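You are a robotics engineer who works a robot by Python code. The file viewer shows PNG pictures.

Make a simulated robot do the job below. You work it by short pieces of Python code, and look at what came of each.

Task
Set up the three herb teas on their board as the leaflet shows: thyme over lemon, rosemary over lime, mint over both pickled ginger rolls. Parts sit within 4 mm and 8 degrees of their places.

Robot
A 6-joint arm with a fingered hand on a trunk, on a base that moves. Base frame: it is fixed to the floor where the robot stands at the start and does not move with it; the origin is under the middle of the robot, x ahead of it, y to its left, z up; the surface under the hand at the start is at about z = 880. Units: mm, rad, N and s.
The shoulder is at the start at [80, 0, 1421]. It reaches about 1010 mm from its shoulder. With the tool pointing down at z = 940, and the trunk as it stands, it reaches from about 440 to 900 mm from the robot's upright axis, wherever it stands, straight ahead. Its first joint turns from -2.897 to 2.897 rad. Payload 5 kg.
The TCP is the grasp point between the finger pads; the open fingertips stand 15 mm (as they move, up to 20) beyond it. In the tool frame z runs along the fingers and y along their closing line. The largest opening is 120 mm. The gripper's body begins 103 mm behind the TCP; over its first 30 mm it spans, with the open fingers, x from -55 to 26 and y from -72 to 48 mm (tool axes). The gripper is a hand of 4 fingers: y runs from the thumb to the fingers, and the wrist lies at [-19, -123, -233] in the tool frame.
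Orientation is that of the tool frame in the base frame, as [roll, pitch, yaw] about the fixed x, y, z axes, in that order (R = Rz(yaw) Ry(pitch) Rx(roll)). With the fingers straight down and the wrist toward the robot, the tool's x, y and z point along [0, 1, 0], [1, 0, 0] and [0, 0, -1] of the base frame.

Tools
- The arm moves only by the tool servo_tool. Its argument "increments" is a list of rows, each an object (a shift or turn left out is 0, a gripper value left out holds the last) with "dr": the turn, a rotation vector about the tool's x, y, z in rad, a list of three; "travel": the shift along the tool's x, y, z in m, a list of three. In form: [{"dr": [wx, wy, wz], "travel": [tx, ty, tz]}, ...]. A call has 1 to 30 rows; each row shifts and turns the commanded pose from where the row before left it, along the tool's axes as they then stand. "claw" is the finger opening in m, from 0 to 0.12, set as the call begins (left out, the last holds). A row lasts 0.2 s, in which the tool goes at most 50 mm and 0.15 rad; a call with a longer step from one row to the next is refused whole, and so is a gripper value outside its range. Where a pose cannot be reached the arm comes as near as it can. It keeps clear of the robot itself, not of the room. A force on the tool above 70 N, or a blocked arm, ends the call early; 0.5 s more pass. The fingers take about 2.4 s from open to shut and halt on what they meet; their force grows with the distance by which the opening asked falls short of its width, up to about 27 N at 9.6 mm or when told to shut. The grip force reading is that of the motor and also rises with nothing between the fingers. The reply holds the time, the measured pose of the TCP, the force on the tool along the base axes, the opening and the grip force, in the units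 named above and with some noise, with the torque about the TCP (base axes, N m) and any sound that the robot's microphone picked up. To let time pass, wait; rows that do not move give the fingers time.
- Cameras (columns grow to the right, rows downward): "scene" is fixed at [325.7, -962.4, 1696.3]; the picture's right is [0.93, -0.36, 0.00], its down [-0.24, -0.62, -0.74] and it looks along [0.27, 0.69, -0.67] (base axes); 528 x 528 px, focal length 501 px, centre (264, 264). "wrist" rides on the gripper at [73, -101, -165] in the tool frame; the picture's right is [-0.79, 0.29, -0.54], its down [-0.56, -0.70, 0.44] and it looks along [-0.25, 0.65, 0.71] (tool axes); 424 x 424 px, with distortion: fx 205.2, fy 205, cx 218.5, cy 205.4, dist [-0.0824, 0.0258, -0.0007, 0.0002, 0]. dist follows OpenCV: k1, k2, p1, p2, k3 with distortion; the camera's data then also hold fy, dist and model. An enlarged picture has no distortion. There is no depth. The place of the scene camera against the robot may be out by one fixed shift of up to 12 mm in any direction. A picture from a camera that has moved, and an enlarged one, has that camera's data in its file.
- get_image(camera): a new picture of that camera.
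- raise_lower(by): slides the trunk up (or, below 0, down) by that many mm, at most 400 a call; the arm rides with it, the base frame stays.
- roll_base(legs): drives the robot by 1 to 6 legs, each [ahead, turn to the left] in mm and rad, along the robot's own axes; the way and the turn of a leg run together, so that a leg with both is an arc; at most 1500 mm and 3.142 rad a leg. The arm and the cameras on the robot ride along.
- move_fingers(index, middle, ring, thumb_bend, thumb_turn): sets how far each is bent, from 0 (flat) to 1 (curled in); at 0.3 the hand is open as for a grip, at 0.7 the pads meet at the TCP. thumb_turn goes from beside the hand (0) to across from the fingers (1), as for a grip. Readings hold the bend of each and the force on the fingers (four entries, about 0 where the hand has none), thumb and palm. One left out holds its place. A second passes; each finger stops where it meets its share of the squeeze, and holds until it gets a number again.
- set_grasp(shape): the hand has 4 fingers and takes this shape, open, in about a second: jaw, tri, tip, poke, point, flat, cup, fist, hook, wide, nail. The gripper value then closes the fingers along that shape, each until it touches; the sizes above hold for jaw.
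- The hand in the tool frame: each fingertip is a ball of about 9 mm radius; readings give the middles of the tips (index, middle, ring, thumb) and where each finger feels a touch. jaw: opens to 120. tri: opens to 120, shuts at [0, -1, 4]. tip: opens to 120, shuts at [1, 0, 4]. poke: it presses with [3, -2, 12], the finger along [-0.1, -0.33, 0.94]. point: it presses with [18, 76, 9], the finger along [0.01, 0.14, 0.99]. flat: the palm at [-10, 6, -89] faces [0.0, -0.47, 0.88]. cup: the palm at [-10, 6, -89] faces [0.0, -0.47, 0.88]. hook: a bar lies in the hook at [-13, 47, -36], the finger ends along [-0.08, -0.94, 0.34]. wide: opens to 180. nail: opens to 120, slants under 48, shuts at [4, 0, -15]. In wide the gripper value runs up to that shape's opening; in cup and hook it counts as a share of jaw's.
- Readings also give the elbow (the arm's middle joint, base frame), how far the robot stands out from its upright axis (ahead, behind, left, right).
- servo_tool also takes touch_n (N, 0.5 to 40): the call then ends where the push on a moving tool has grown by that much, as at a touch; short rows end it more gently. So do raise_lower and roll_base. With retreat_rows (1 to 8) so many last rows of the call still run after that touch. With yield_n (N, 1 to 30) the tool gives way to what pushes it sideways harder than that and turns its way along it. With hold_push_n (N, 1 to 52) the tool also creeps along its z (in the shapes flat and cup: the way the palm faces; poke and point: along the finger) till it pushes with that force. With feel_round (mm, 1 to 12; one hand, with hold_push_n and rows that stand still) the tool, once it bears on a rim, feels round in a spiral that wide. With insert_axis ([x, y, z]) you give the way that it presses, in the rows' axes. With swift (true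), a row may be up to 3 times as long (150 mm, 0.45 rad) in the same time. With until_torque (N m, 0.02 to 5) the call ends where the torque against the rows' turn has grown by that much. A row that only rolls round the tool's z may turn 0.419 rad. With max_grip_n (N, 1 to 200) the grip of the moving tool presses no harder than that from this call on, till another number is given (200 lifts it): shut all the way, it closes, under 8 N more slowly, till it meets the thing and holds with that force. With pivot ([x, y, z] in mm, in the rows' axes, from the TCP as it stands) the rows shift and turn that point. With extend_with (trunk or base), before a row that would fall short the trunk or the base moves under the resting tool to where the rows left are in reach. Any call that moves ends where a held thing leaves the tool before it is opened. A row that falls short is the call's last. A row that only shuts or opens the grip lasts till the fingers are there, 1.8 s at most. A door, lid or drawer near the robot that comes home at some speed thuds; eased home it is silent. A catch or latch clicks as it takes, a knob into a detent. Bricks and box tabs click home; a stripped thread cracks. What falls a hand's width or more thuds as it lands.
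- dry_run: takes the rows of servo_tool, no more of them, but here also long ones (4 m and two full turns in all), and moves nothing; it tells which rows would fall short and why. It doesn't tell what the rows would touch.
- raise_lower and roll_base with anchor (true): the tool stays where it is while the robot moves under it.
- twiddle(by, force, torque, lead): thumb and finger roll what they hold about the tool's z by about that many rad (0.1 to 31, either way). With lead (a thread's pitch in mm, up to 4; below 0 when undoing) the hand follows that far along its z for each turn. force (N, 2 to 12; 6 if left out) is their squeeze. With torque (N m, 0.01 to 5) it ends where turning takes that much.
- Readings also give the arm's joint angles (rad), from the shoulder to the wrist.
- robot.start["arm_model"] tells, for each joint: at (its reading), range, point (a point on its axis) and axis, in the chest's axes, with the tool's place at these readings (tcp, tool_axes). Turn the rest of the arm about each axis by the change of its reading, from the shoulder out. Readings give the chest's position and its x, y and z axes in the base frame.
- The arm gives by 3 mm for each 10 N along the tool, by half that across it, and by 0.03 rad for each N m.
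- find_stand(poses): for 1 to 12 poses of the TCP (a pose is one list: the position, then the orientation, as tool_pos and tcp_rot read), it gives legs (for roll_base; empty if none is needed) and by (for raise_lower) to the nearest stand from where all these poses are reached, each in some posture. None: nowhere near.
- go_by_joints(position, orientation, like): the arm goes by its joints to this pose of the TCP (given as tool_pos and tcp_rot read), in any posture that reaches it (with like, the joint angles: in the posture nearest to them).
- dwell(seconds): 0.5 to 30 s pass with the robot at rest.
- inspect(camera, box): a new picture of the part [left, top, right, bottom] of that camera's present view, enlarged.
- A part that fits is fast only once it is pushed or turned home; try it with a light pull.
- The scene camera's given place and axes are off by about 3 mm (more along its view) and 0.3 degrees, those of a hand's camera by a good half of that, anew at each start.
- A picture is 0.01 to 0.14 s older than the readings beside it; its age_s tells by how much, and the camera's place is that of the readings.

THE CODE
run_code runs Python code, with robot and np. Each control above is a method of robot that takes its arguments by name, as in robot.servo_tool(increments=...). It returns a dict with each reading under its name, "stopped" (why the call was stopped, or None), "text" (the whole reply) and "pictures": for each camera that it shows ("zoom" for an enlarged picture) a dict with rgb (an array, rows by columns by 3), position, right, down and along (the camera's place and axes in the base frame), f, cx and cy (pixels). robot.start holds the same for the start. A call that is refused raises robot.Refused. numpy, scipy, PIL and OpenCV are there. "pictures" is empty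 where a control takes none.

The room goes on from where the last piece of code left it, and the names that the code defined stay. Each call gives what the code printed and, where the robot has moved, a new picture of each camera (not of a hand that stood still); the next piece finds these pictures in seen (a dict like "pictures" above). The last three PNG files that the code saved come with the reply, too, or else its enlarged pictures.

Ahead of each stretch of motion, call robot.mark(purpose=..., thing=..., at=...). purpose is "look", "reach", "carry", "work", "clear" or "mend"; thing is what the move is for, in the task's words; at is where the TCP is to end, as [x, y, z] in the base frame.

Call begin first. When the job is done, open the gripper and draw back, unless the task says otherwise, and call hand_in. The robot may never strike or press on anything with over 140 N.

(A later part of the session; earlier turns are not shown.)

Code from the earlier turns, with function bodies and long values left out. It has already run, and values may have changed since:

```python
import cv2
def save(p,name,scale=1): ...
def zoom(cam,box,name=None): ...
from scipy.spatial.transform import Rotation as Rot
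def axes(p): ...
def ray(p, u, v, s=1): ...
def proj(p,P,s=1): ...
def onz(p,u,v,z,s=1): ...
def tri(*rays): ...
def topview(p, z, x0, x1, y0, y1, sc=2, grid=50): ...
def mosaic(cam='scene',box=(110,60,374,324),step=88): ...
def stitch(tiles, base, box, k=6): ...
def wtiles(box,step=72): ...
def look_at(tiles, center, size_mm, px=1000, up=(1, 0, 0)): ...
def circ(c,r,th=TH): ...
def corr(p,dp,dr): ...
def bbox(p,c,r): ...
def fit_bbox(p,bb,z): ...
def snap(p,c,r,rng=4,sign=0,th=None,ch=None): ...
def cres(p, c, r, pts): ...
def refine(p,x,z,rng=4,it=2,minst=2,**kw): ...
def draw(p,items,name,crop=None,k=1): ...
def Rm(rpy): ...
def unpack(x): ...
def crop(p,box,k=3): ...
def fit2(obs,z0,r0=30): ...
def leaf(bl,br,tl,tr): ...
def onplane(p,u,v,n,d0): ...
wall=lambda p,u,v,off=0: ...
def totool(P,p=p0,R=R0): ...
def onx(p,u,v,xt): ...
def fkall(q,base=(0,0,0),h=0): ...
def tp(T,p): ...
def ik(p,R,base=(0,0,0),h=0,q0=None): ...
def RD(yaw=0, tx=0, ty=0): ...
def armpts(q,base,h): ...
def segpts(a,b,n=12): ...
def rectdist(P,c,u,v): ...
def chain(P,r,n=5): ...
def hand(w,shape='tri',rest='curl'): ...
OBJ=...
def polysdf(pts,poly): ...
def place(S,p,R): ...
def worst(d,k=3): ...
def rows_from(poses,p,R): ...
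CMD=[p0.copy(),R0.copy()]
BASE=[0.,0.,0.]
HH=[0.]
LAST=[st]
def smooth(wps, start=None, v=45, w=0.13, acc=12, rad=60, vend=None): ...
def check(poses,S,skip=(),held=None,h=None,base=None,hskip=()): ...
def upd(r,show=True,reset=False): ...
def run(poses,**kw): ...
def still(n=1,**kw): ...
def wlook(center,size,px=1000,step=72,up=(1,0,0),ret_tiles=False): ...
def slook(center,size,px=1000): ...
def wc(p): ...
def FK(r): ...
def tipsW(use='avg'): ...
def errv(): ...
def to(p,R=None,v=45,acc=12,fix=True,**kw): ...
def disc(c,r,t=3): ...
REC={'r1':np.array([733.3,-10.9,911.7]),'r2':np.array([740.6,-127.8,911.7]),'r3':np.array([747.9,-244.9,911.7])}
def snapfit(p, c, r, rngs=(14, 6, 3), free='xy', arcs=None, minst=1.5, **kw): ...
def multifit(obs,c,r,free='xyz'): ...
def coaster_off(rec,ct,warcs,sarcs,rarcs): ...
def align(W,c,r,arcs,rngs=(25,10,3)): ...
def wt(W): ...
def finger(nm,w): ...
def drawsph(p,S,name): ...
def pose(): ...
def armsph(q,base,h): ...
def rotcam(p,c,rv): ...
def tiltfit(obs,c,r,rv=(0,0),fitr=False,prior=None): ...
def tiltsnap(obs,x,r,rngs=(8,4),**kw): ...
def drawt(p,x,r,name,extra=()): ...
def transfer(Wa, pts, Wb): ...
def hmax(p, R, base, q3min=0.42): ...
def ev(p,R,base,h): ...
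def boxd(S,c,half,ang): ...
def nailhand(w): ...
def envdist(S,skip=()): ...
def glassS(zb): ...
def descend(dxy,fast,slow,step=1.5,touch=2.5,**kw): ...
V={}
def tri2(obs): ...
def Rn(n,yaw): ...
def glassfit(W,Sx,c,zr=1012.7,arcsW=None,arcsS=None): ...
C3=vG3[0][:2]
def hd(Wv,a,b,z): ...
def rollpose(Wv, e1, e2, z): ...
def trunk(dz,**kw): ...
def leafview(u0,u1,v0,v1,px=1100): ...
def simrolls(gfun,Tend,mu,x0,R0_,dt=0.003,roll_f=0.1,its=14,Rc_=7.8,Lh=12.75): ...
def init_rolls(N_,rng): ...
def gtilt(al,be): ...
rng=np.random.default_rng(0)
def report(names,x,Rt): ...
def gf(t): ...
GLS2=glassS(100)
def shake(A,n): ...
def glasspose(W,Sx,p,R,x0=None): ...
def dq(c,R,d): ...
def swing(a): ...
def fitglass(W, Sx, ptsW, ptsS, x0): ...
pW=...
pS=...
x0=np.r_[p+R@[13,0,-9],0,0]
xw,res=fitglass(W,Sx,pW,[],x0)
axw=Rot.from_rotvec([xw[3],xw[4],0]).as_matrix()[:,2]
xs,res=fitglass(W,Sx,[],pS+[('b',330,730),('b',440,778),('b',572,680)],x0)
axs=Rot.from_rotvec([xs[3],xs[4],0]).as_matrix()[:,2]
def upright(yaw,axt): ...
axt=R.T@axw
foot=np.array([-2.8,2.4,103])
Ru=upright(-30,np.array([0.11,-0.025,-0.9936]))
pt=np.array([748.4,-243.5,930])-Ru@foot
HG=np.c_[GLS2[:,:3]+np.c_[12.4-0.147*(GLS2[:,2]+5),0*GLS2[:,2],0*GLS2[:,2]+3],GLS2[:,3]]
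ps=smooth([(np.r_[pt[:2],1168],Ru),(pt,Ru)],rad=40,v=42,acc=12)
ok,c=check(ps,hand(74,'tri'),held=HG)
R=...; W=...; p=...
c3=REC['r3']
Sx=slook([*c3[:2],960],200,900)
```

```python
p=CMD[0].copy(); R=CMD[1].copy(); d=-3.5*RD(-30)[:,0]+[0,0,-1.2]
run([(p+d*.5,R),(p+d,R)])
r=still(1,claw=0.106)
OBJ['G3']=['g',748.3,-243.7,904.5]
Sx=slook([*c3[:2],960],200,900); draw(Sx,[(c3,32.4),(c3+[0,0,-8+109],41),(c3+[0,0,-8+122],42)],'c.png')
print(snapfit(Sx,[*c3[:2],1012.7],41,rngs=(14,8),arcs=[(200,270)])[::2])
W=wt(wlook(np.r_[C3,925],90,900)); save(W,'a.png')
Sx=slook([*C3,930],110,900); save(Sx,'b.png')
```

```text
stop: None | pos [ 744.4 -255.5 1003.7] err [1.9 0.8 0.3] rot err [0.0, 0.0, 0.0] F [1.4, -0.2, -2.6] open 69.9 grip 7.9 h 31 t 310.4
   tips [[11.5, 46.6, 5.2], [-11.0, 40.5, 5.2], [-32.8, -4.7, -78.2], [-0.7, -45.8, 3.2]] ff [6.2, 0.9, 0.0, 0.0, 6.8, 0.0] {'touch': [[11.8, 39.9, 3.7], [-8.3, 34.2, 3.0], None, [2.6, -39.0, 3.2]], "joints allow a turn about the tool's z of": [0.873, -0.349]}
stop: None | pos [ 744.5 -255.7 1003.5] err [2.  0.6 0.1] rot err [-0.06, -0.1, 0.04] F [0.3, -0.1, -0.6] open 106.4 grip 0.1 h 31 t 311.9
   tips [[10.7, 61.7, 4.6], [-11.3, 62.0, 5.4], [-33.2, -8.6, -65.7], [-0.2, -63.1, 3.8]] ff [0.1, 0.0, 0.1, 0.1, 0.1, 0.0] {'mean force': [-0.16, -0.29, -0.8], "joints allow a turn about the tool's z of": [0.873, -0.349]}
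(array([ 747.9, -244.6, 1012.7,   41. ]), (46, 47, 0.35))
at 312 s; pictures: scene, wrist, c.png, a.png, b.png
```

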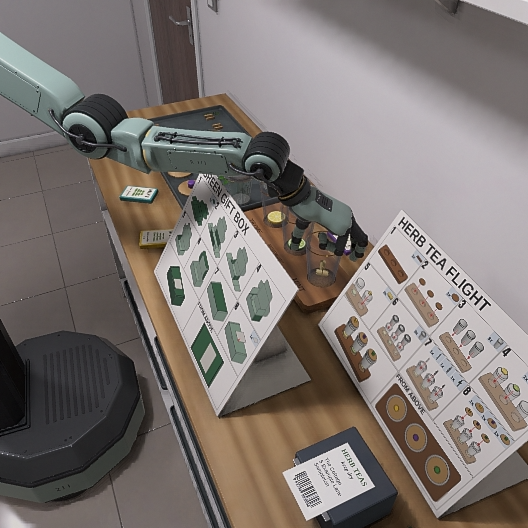

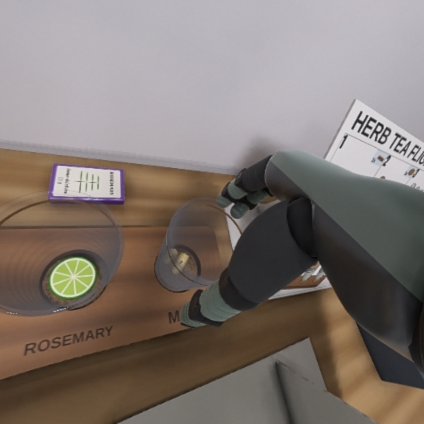

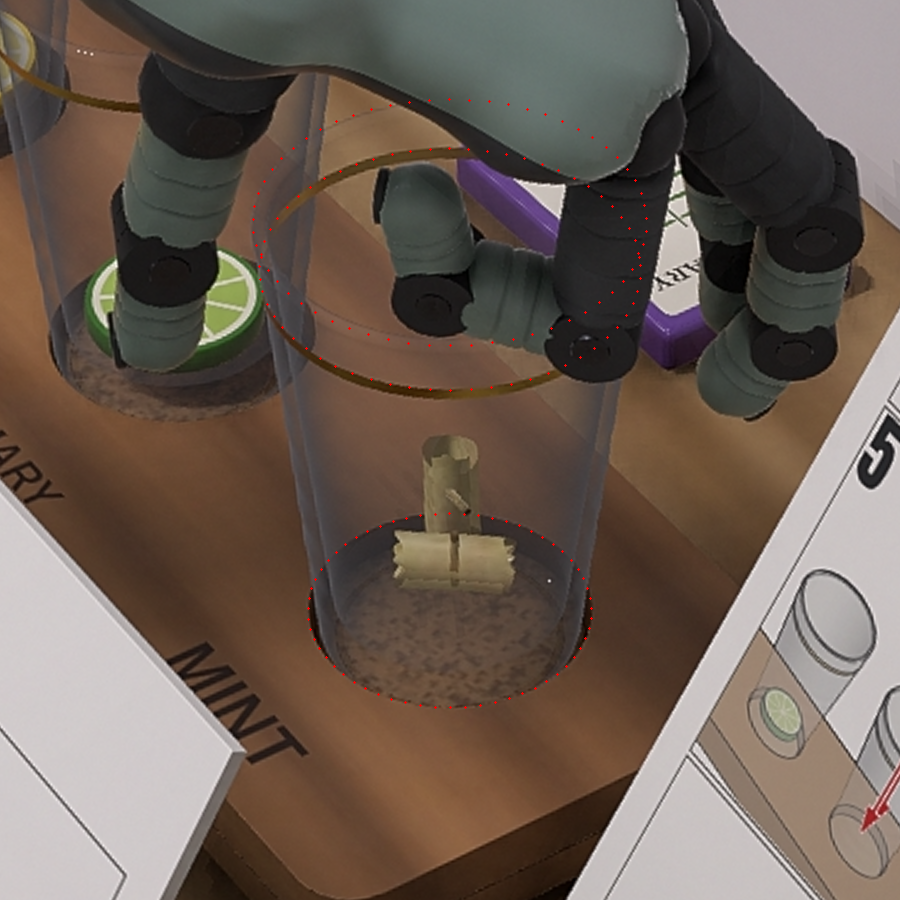

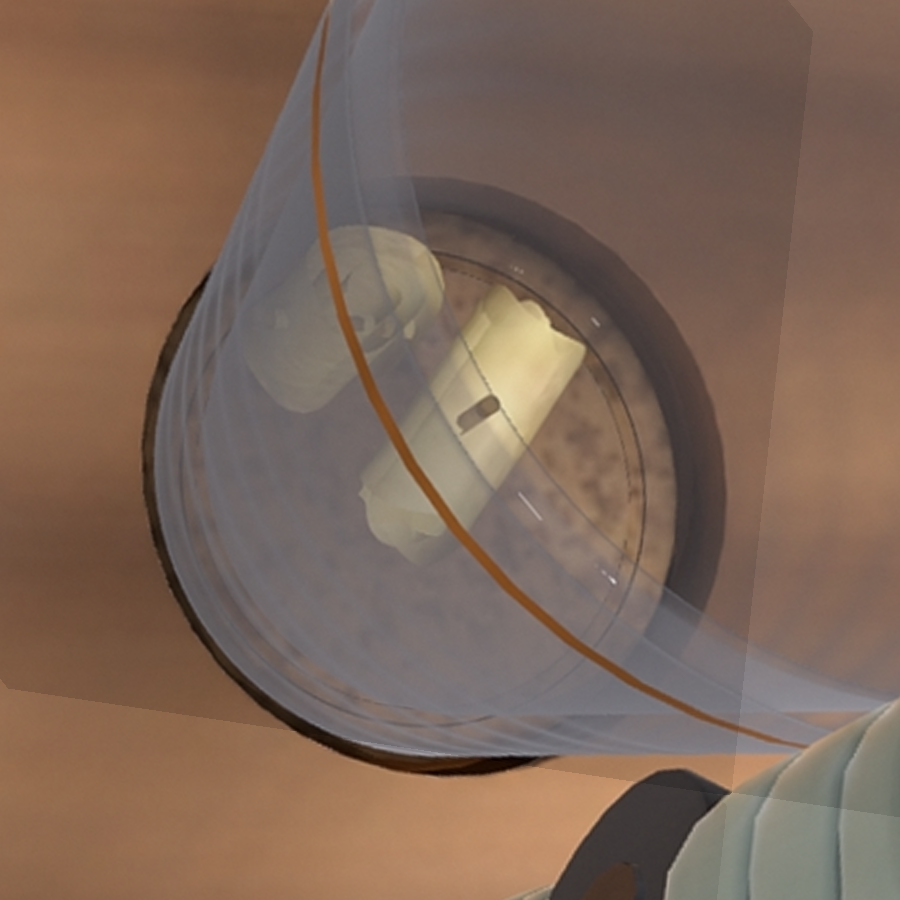

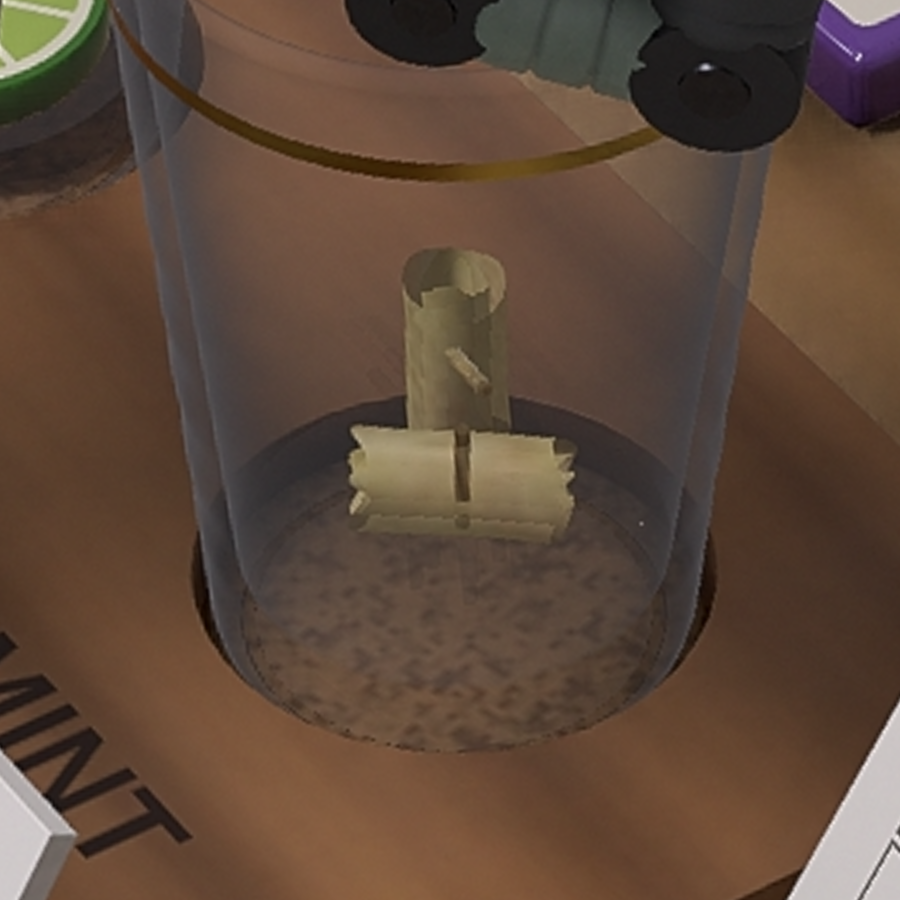

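```python
def init2(N_,rng):
    x0=np.zeros((N_,2,3)); x0[:,0]=[3.0,0,7.8]; x0[:,1]=[18.8,0,12.75]; x0[:,:,1]+=rng.normal(0,1.0,(N_,2))
    R0_=np.zeros((N_,2,3,3)); R0_[:,0]=(Rot.from_euler('z',rng.normal(0,4,N_)[:,None],degrees=True)*Rot.from_euler('x',-90,degrees=True)).as_matrix(); R0_[:,1]=np.eye(3); return x0,R0_
mus=[0.3,0.4,0.5,0.58,0.65]; rep=2
for rf in (0.1,0.8):
    print('roll friction',rf)
    cases=[(al,be) for al in (35,50,65,75) for be in (180,150,120)]
    C_=np.array([[*c,m] for c in cases for m in mus for _ in range(rep)])
    x,Rt=simrolls(lambda t:gtilt(np.interp(t,[0,1.4,1.7,3.1],[0,1,1,0])*C_[:,0],C_[:,1]),3.4,C_[:,2],*init2(len(C_),rng),roll_f=rf); report(cases,x,Rt)
    cases=[(a_,be,bias) for a_ in (0.6,0.8) for be in (180,150) for bias in (0,15,30)]
    C_=np.array([[*c,m] for c in cases for m in mus for _ in range(rep)])
    def gf(t):
        a_=C_[:,0]*9810*np.sin(2*np.pi*2.5*(t-0.6))*np.interp(t,[0.6,0.8,1.8,2.0],[0,1,1,0]); be=np.radians(C_[:,1]); th=np.radians(C_[:,2])*np.interp(t,[0,0.6,2.0,2.6],[0,1,1,0])
        l=9810*np.sin(th)+a_*np.cos(th); return np.c_[l*np.cos(be),l*np.sin(be),-9810*np.cos(th)+a_*np.sin(th)]
    x,Rt=simrolls(gf,2.9,C_[:,3],*init2(len(C_),rng),roll_f=rf); report(cases,x,Rt)
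```

```text
roll friction 0.1
(35, 180) [90 90 90 90 90 90 90 90 35 36] 0.0
(35, 150) [90 90 90 90 90 90 90 90 20 13] 0.0
(35, 120) [90 90 90 90 90 90 90 90 22 16] 0.0
(50, 180) [90 90 90 90 90 90 90 90 17 28] 0.0
(50, 150) [90 90 90 90 90 90 90 90 15 13] 0.0
(50, 120) [90 90 90 90 90 90 90 90 13 21] 0.0
(65, 180) [68 90 90 90 90 90 90 90 42 38] 0.0
(65, 150) [90 90 90 90 90 90 90 90  8  8] 0.1
(65, 120) [90 90 90 90 90 90 89 90 13  0] 0.1
(75, 180) [90  2 90 90 90 90 90 90 35 90] 0.1
(75, 150) [90 90 90 90 90 90 89 90 21 78] 0.0
(75, 120) [90 90 90 90 90 90 90 90 10 17] 0.0
(0.6, 180, 0) [90 90 90 90 90 90  0 90 90 90] 0.1
(0.6, 180, 15) [90 90 90 90 90 90 90 90 32 27] 0.0
(0.6, 180, 30) [90 90 90 90 90 56 90  0 32 31] 0.1
(0.6, 150, 0) [90 90 90 90 90 90 90 90 90 90] 0.0
(0.6, 150, 15) [90 90 90 90 90 90 90 90  0 10] 0.1
(0.6, 150, 30) [90 90 90 90 90 90 90 90 14 47] 0.0
(0.8, 180, 0) [90 90 90 90 90  0 90 90  0  0] 0.3
(0.8, 180, 15) [ 0 90 32 90 90 90 90 90 24 89] 0.1
(0.8, 180, 30) [90  4 90 90  0  0  0  0 46 38] 0.5
(0.8, 150, 0) [90 90 90 90  0  0  0  0  0  0] 0.6
(0.8, 150, 15) [90 90 90 90  0  0  0  0  0  0] 0.6
(0.8, 150, 30) [90 90 90 90 90 90 90 89 28 33] 0.0
roll friction 0.8
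(35, 180) [90 90 89 89 90 89 89 90 90 89] 0.0
(35, 150) [90 90 90 90 89 89 89 90 60 89] 0.0
(35, 120) [90 89 89 89 89 89 89 90 90 90] 0.0
(50, 180) [90 90 89 89 90 90 89 89 89 89] 0.0
(50, 150) [90 90 90 90 90 90 90 90 90 90] 0.0
(50, 120) [90 89 89 89 90 89 90 90 90 89] 0.0
(65, 180) [90 61 66 60 86 82 59 65 57 64] 0.0
(65, 150) [90 90 90 90 90 90 90 90 90 90] 0.0
(65, 120) [90 90 90 89 89 89 90 89 89 90] 0.0
(75, 180) [20 54 53 75 71 79 54 78 74 75] 0.0
(75, 150) [89 90 90 90 90 90 90 90 90 90] 0.0
(75, 120) [90 90 89 90 90 90 90 90 89 89] 0.0
(0.6, 180, 0) [90 90 90 90 89 89 90 89 90 89] 0.0
(0.6, 180, 15) [90 90 90 90 90 90 90 89 90 90] 0.0
(0.6, 180, 30) [90 90 89 90 90 89 61 90 89 89] 0.0
(0.6, 150, 0) [89 89 90 90 90 90 90 90 89 90] 0.0
(0.6, 150, 15) [90 90 90 90 90 90 89 89 90 90] 0.0
(0.6, 150, 30) [90 90 90 90 90 90 90 90 90 90] 0.0
(0.8, 180, 0) [90 90 90 89 89 89 89 89 89 89] 0.0
(0.8, 180, 15) [90 89 90 89 90 90 90 90 90 89] 0.0
(0.8, 180, 30) [90 90 90 90 90 90 55 90 58 51] 0.0
(0.8, 150, 0) [90 90 89 90 89 90 89 89 89 89] 0.0
(0.8, 150, 15) [90 90 90 90 90 90 90 90 90 90] 0.0
(0.8, 150, 30) [90 90 90 90 55 90 90 90 90 90] 0.0
at 312 s; pictures: none, as the robot has not moved
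```

```python
print({k:len(v) for k,v in V.items()})
for k in ('rose','thyme','mint'): print(k,[np.round(v['position']).tolist() for v in V[k]])
rs=lambda v:cv2.resize(v['rgb'],(800,800))
save(np.hstack([rs(V['rose'][1]),rs(V['rose'][2])]),'a.png')
V['thyme'].append(slook([766,672,890],110,900)); V['mint'].append(slook([682,246,890],110,900)); V['rose'].append(slook([654,555,890],110,900))
save(np.hstack([rs(V['thyme'][2]),rs(V['thyme'][-1])]),'b.png')
save(np.hstack([rs(V['mint'][1]),rs(V['rose'][-1])]),'c.png')
```

```text
{'lemon': 5, 'lime': 4, 'gin1': 3, 'gin2': 3, 'rose': 5, 'mint': 2, 'lids': 1, 'thyme': 3}
rose [[516.0, 496.0, 1214.0], [518.0, 497.0, 1157.0], [649.0, 637.0, 1096.0], [651.0, 634.0, 1071.0], [501.0, 608.0, 1109.0]]
thyme [[568.0, 710.0, 1215.0], [649.0, 637.0, 1096.0], [651.0, 634.0, 1071.0]]
mint [[516.0, 496.0, 1214.0], [518.0, 497.0, 1157.0]]
at 312 s; pictures: a.png, b.png, c.png
```

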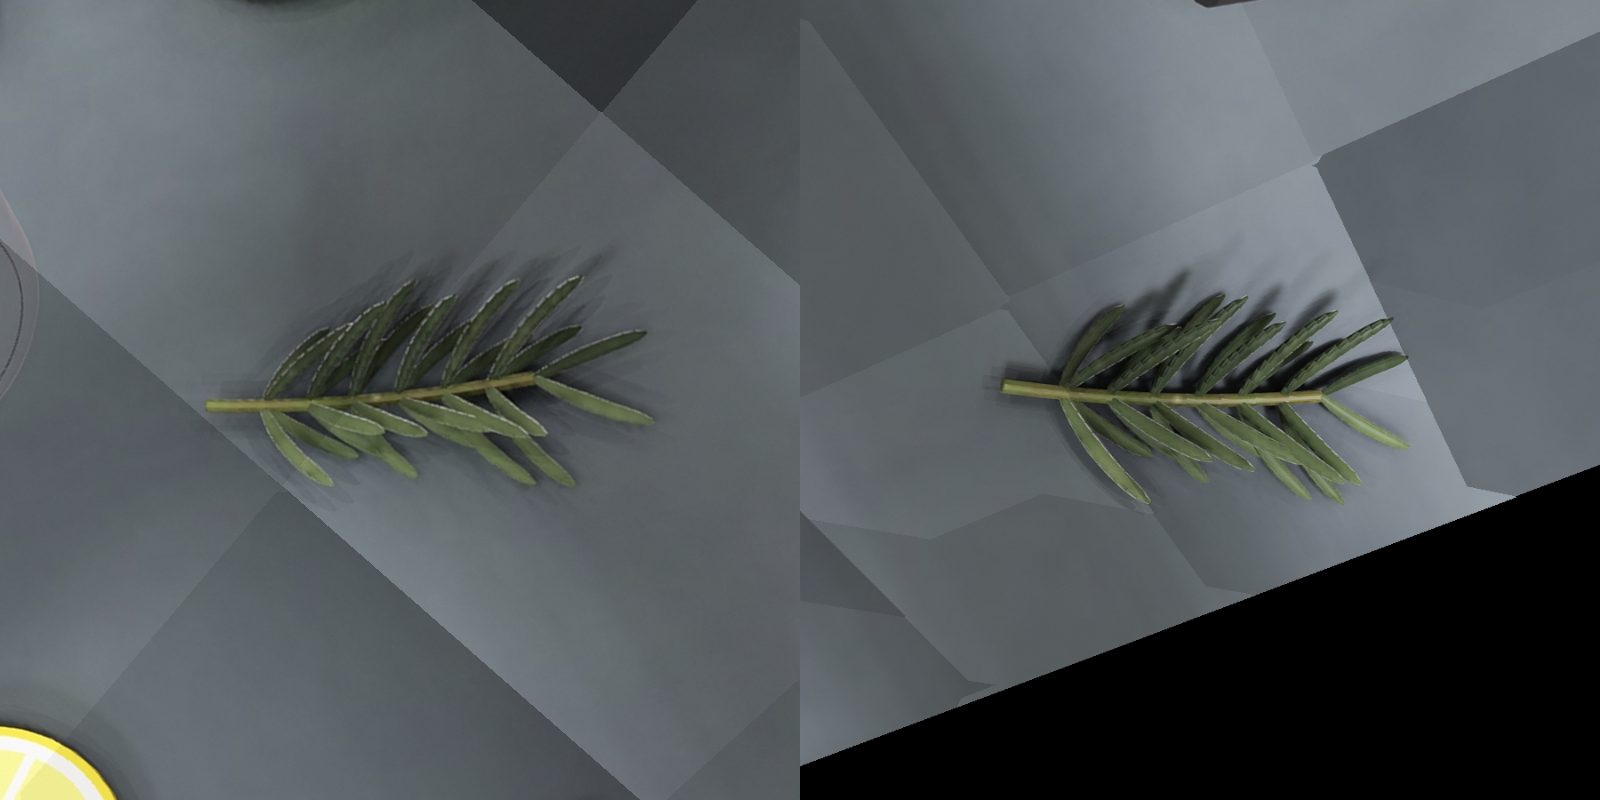

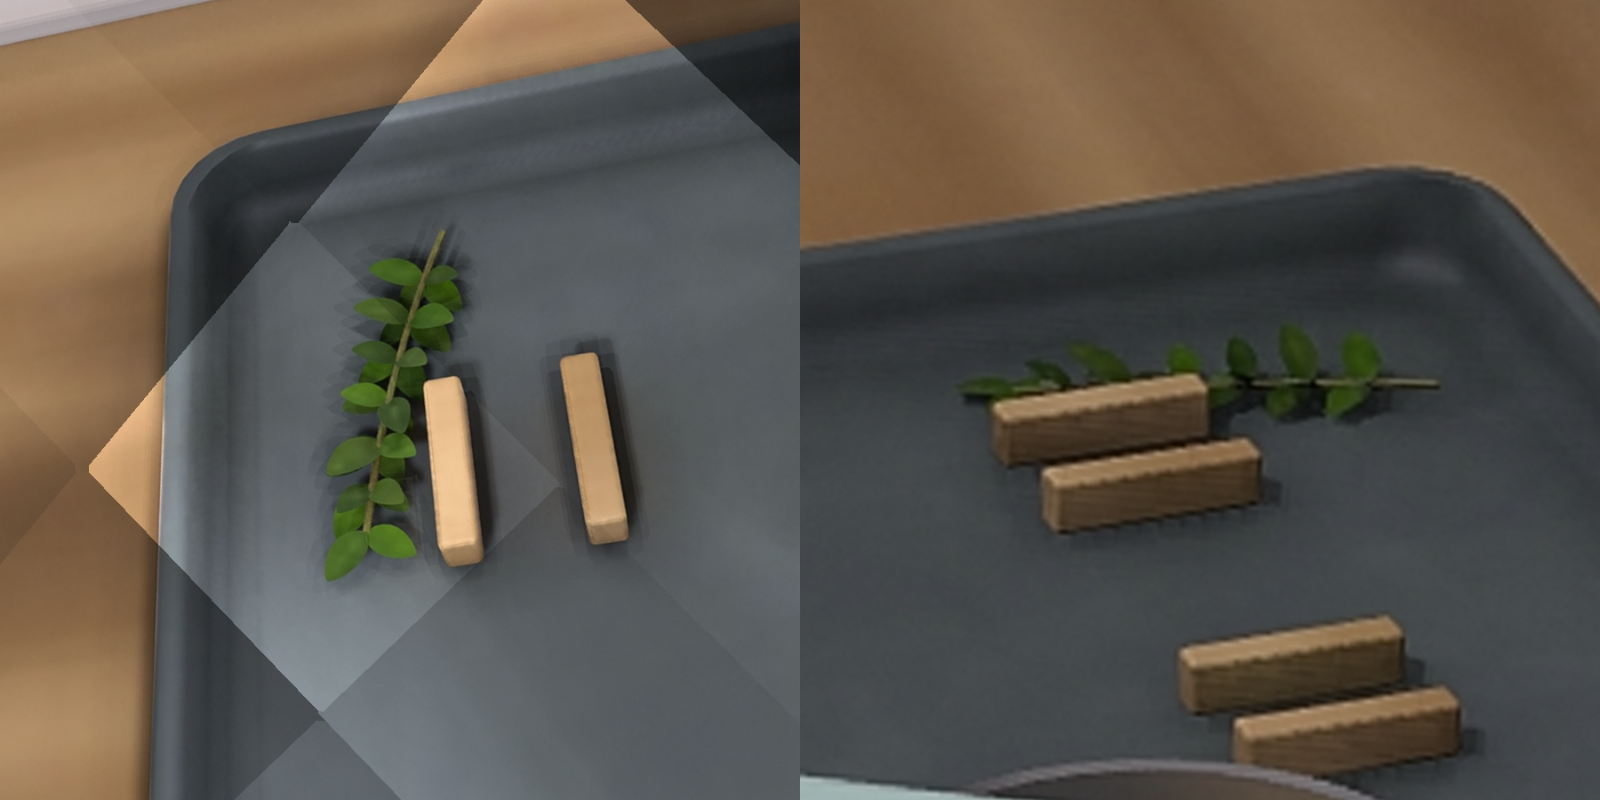

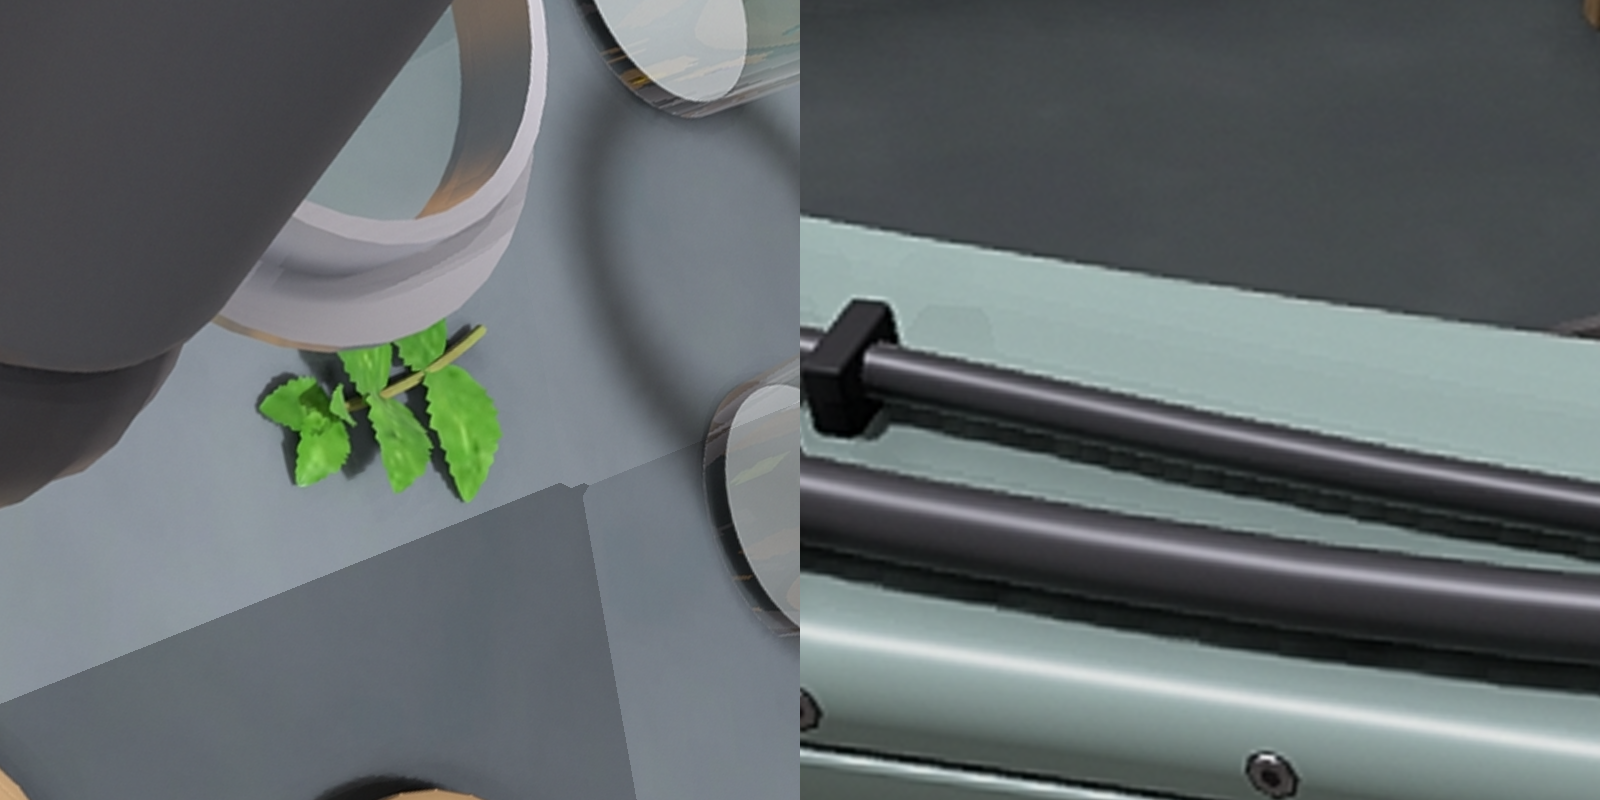

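```python
for g in ['iC','iB','iA']:
    c=np.array(OBJ[g][1:3])
    print(g,[(yaw,ev(np.r_[c,988],RD(yaw),BASE,HH[0]),ev(np.r_[c,1140],RD(yaw),BASE,HH[0]),round(min(envdist(place(hand(90,'tri'),np.r_[c,988],RD(yaw)),(g,)).values()))) for yaw in (-60,-45,-30,-15,0)])
for rn in ['r3','r2','r1']:
    print(rn,[(yaw,ev(np.r_[REC[rn][:2],1040],RD(yaw),BASE,HH[0])) for yaw in (-60,-45,-30,-15,0)])
```

```text
iC [(-60, '1.10/-1.54/77', '1.31/-1.82/77', 51), (-45, '1.24/-1.45/82', '1.43/-1.75/82', 45), (-30, '1.32/-1.37/80', '1.50/-1.69/80', 31), (-15, '1.36/-1.31/79', '1.54/-1.65/79', 18), (0, '1.35/-1.29/81', '1.53/-1.63/81', 9)]
iB [(-60, '1.59/-1.69/173', '1.76/-1.99/182', 31), (-45, '1.68/-1.59/176', '1.85/-1.92/187', 35), (-30, '1.74/-1.51/172', '1.91/-1.87/185', 21), (-15, '1.76/-1.46/153', '1.93/-1.84/185', 10), (0, '1.74/-1.46/130', '1.91/-1.83/179', 4)]
iA [(-60, '1.43/-1.84/182', 'X', 94), (-45, '1.56/-1.73/188', 'X', 89), (-30, '1.65/-1.62/186', '1.82/-1.94/186', 81), (-15, '1.72/-1.53/185', '1.89/-1.89/185', 75), (0, '1.75/-1.47/187', '1.92/-1.85/187', 72)]
r3 [(-60, '0.89/-1.23/47'), (-45, '0.94/-1.19/49'), (-30, '0.91/-1.17/56'), (-15, '0.81/-1.17/65'), (0, '0.57/-1.16/68')]
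r2 [(-60, '1.25/-1.45/52'), (-45, '1.31/-1.39/42'), (-30, '1.31/-1.36/37'), (-15, '1.27/-1.36/39'), (0, '1.18/-1.39/44')]
r1 [(-60, '1.44/-1.60/120'), (-45, '1.52/-1.53/106'), (-30, '1.55/-1.48/88'), (-15, '1.53/-1.47/69'), (0, '1.48/-1.48/53')]
at 312 s; pictures: none, as the robot has not moved
```

```python
OBJ['G3']=['g',747.9,-244.6,904.5]
cI=np.array([790.7,173.8]); RI=RD(-40)
ps=smooth([([*CMD[0][:2],1082],CMD[1]),([780,100,1072],RI),([*cI,1055],RI),([*cI,1018],RI)],rad=45)
ok,c=check(ps[2:],hand(106,'tri'))
if ok and c>5:
    robot.mark(purpose='reach',thing='first strainer',at=[*cI,988])
    r=run(ps)
    W=wt(wlook([*cI,970],170,1000)); draw(W,[([*cI,985],37),([*cI,974.5],45)],'a.png')
    Sx=slook([*cI,965],170,900); draw(Sx,[([*cI,986.5],37),([*cI,976],45),([*cI,889.5],26.5)],'b.png')
```

```text
rows 14 ikerr 0.0 q3min 0.88 q5max 1.57 dq 0.16 [('G3', 28.3), ('iC', 28.8), ('herb', 32.6), ('G1', 37.9)]
stop: None | pos [ 791.4  176.2 1020.2] err [0.7 2.4 2.2] rot err [0.1, 0.03, 0.08] F [0.0, 0.6, -1.3] open 106.3 grip 0.0 h 31 t 315.5
   tips [[10.7, 61.7, 4.6], [-11.3, 62.0, 5.4], [-33.2, -8.6, -65.7], [0.3, -63.6, 4.3]] ff [0.0, 0.0, 0.0, 0.0, 0.0, 0.0] {"joints allow a turn about the tool's z of": [1.047, -1.92]}
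at 315 s; pictures: scene, wrist, a.png, b.png
```

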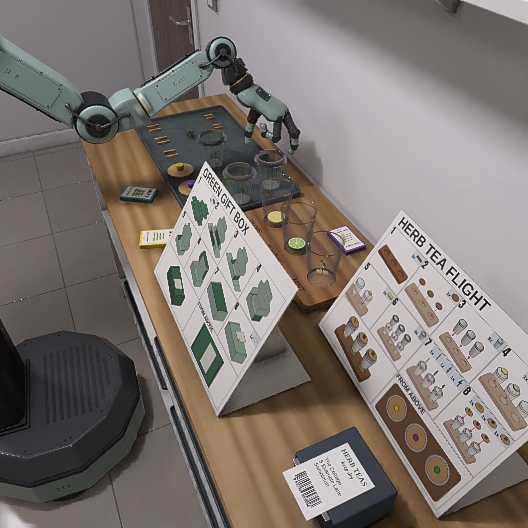

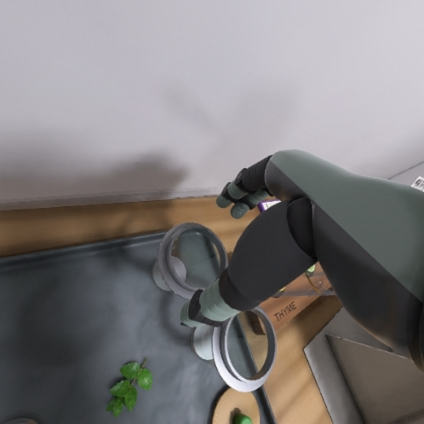

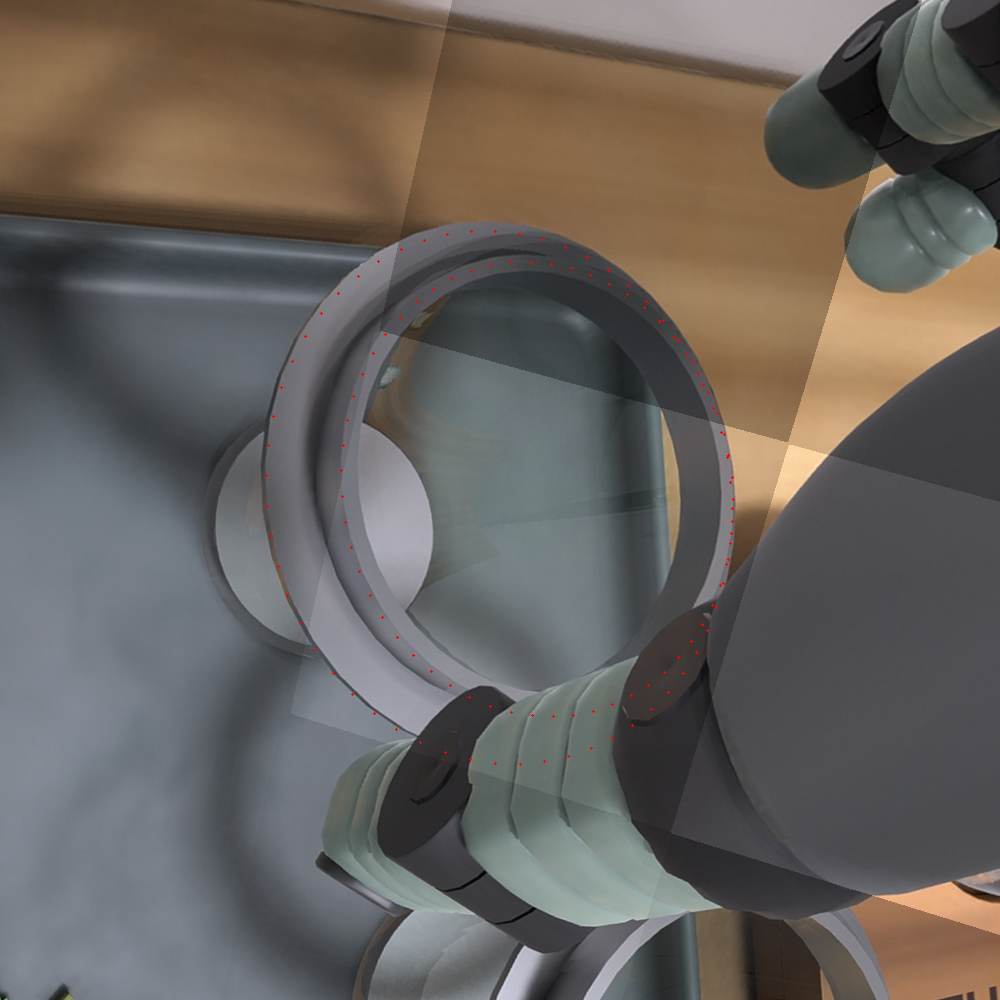

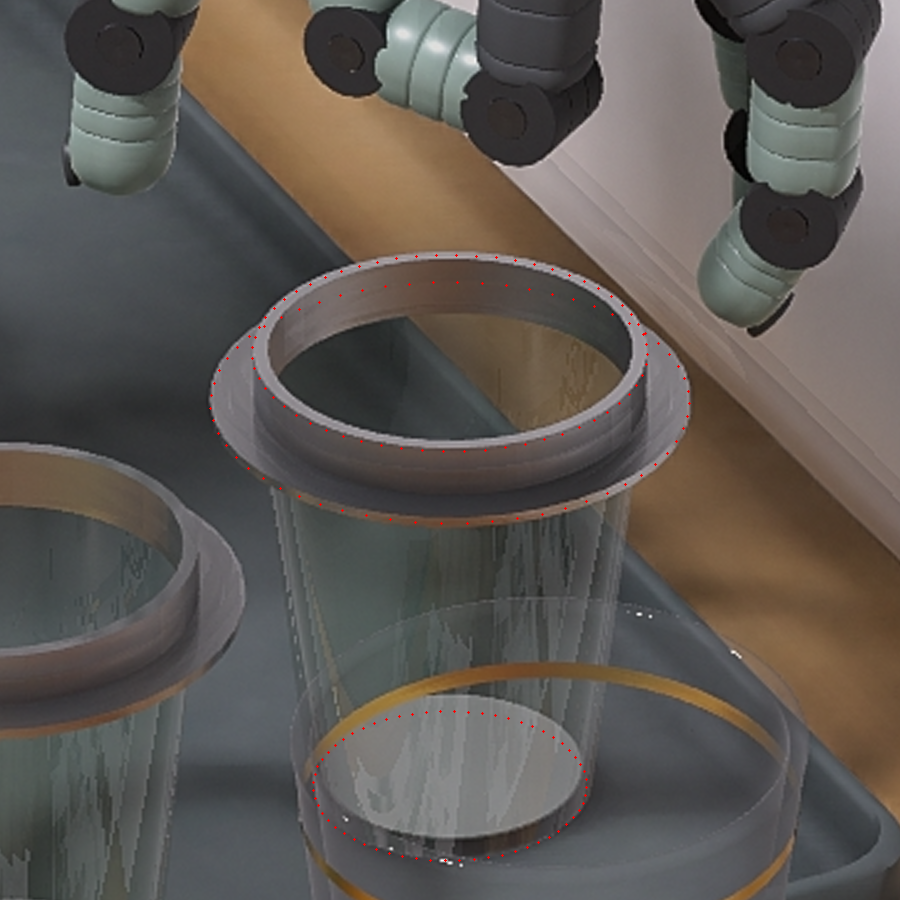

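```python
def strfit(W,Sx,c):
    vw=snapfit(W,[*c,975.5],45,rngs=(14,6,3),free='xyz',arcs=[(20,190)])
    vw2=snapfit(W,[*c,975.5],45,rngs=(14,6,3),free='xy',arcs=[(20,190)])
    vs=snapfit(Sx,[*c,987],37.2,rngs=(10,4),free='xy',arcs=[(-10,150)])
    print('wrist flange xyz',vw[::2],'xy',vw2[::2],'scene collar',vs[::2]); return vw[0],vw2[0],vs[0]
a,b,c=strfit(W,Sx,cI)
V['mint'].append(wt(wlook([682,246,890],110,900))); save(V['mint'][-1],'c.png')
```

```text
wrist flange xyz (array([791.7, 174.7, 976.5,  45. ]), (87, 114, 0.34)) xy (array([791.8, 174.3, 975.5,  45. ]), (83, 114, 0.49)) scene collar (array([790.9, 174. , 987. ,  37.2]), (103, 107, 0.4))
at 315 s; pictures: c.png
```

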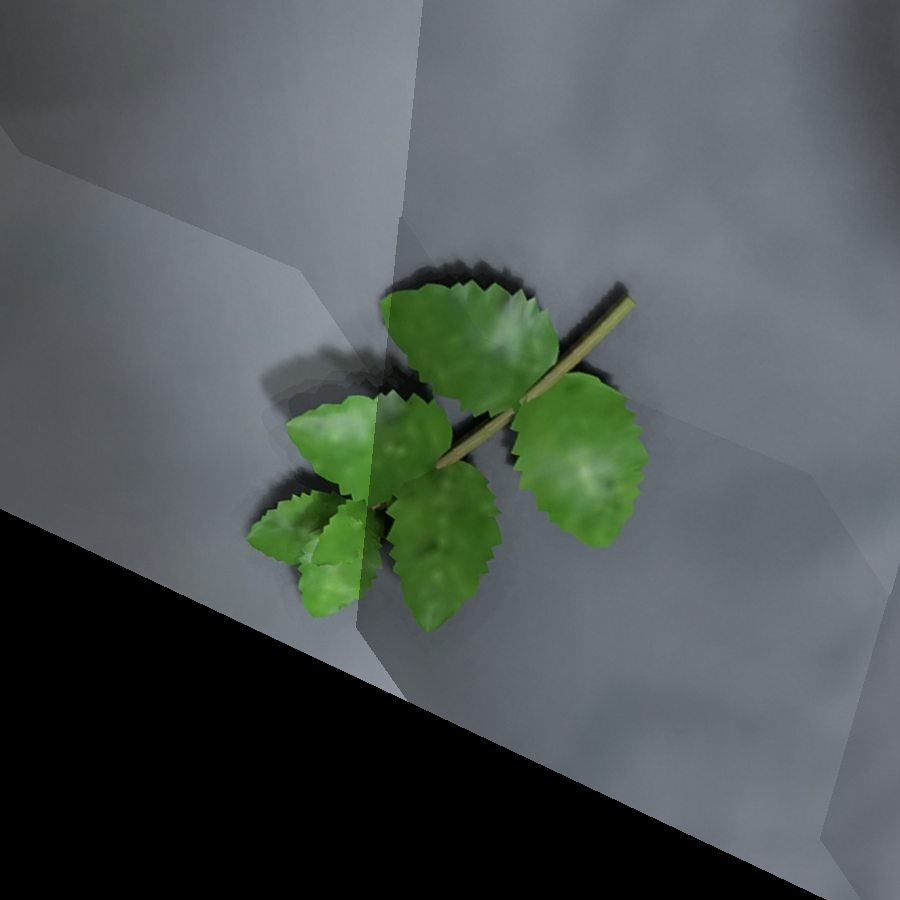

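```python
def grip_strainer(c,R,ztcp=989.6):
    e=errv(); p1=np.r_[c[:2]-e[:2]*0.7,ztcp+4-e[2]*0.7]
    ps=smooth([(p1,R)],v=12,acc=8)+[(p1-[0,0,2],R),(p1-[0,0,4],R)]
    r=run(ps,claw=0.086,touch_n=2.5)
    d=np.r_[c[:2],ztcp]-np.array(r['tool_pos']); print('left',d)
    return r,d
cI=np.array([791.5,174.5])
r,d=grip_strainer(cI,RI)
if np.abs(d[:2]).max()<2.5 and abs(d[2])<1.5:
    r=still(1,claw=0.055,max_grip_n=6)
W=wt(wlook([*cI,970],170,1000)); draw(W,[([*cI,986.7],37),([*cI,976.3],45)],'a.png')
Sx=slook([*cI,975],150,900); save(Sx,'b.png')
```

```text
stop: None | pos [790.6 173.7 989.9] err [-0.4  0.9  1.8] rot err [0.1, 0.03, 0.08] F [-0.2, 0.4, 0.3] open 85.8 grip 0.0 h 31 t 317.3
   tips [[11.5, 52.1, 5.1], [-10.9, 52.1, 4.8], [-33.2, -8.6, -65.7], [0.1, -52.8, 4.0]] ff [0.0, 0.0, 0.0, 0.0, 0.0, 0.0] {"joints allow a turn about the tool's z of": [0.873, -1.92]}
left [ 0.9  0.8 -0.3]
stop: None | pos [790.5 173.7 990.2] err [-0.5  0.9  2.1] rot err [0.12, -0.13, 0.19] F [-0.6, -0.2, 1.6] open 68.7 grip 5.6 h 31 t 318.6
   tips [[11.7, 41.8, 4.7], [-10.7, 41.1, 4.3], [-33.3, -7.5, -71.1], [-0.3, -46.2, 4.1]] ff [2.9, 2.3, 0.1, 0.0, 5.2, 0.0] {'mean force': [0.09, -0.14, 0.36], 'touch': [[9.8, 35.3, 5.4], [-9.8, 34.6, 5.4], None, [1.6, -37.5, 6.9]], "joints allow a turn about the tool's z of": [0.873, -1.92]}
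at 319 s; pictures: scene, wrist, a.png, b.png
```

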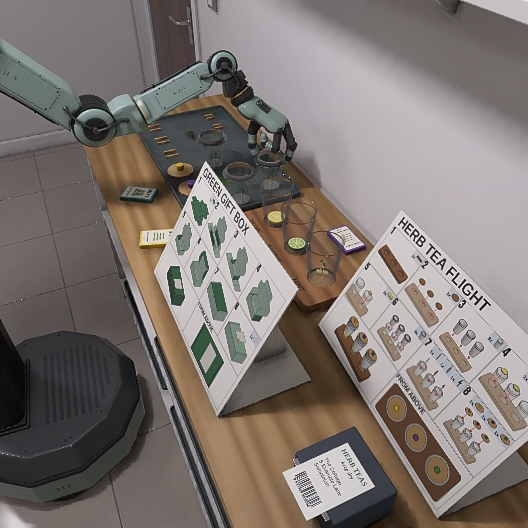

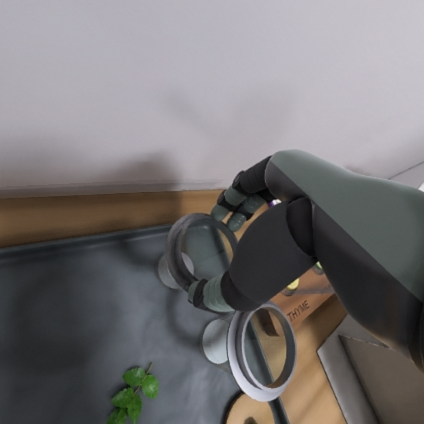

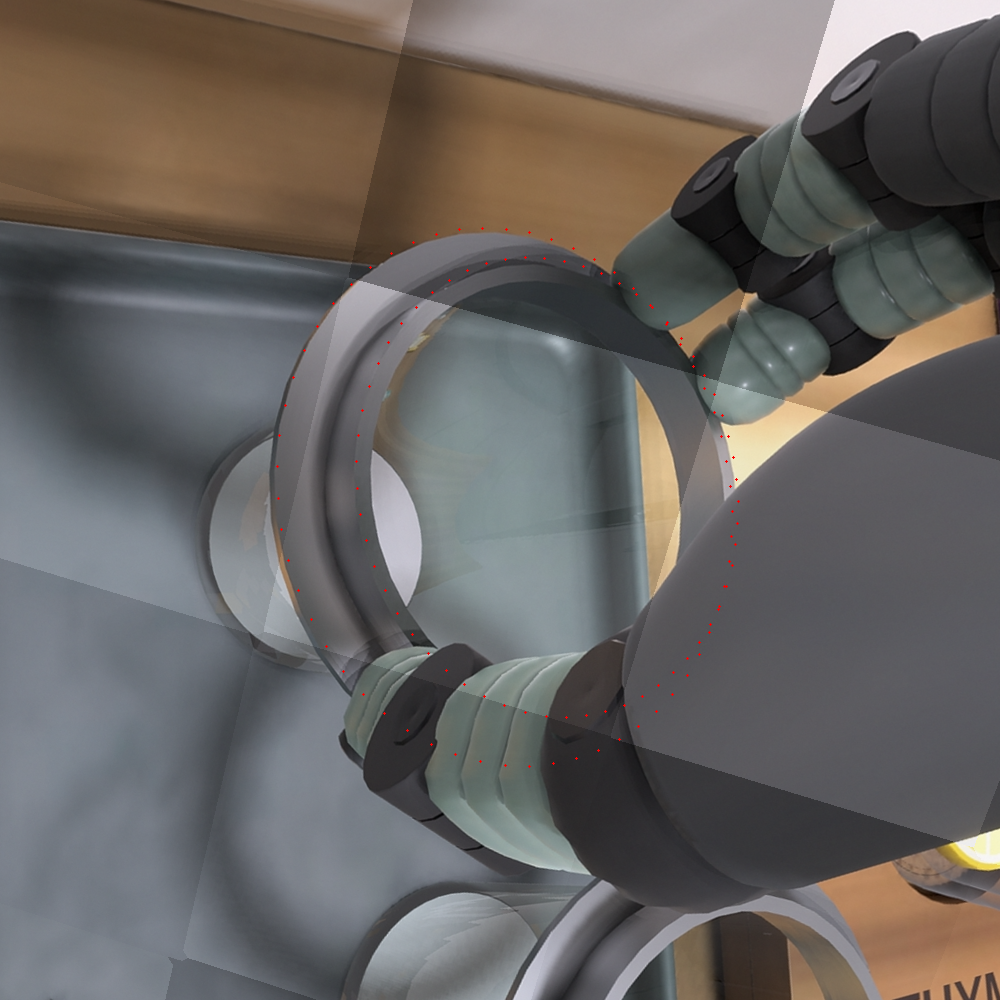

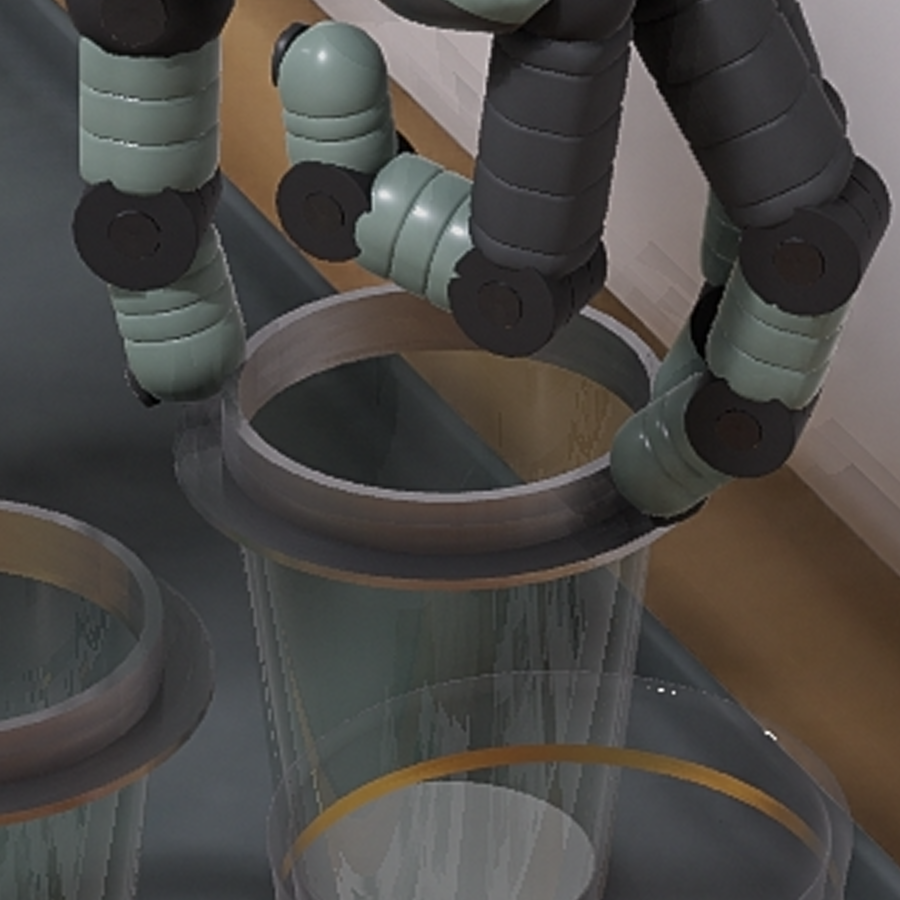

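```python
robot.mark(purpose='carry',thing='first strainer to the MINT glass',at=[748,-244.6,1040])
p=CMD[0].copy()
r=run([(p+[0,0,k],RI) for k in (3,10,18,22)])
p=np.array(r['tool_pos']); R=Rm(r['tcp_rot'])
W=wt(wlook(p+R@[0,0,25],170,1000)); draw(W,[(p+R@[0,-1,3.5],37),(p+R@[0,-1,13.9],45),(p+R@[0,-1,101],26.5)],'a.png')
Sx=slook(p+R@[0,0,40],170,900); draw(Sx,[(p+R@[0,-1,3],37),(p+R@[0,-1,13.4],45),(p+R@[0,-1,100.7],26.5)],'b.png')
```

```text
stop: None | pos [ 790.9  173.7 1012.5] err [-0.1  0.9  2.4] rot err [0.11, -0.14, 0.08] F [-0.2, -0.4, -0.9] open 68.6 grip 6.4 h 31 t 319.9
   tips [[11.7, 41.8, 4.7], [-10.7, 41.1, 4.3], [-33.6, -6.1, -77.8], [-0.3, -46.2, 4.1]] ff [2.9, 2.3, 0.1, 0.1, 4.7, 0.0] {'touch': [[9.5, 34.7, 6.6], [-9.8, 34.1, 4.2], None, [1.0, -38.1, 5.9]], "joints allow a turn about the tool's z of": [1.047, -1.92]}
at 320 s; pictures: scene, wrist, a.png, b.png
```

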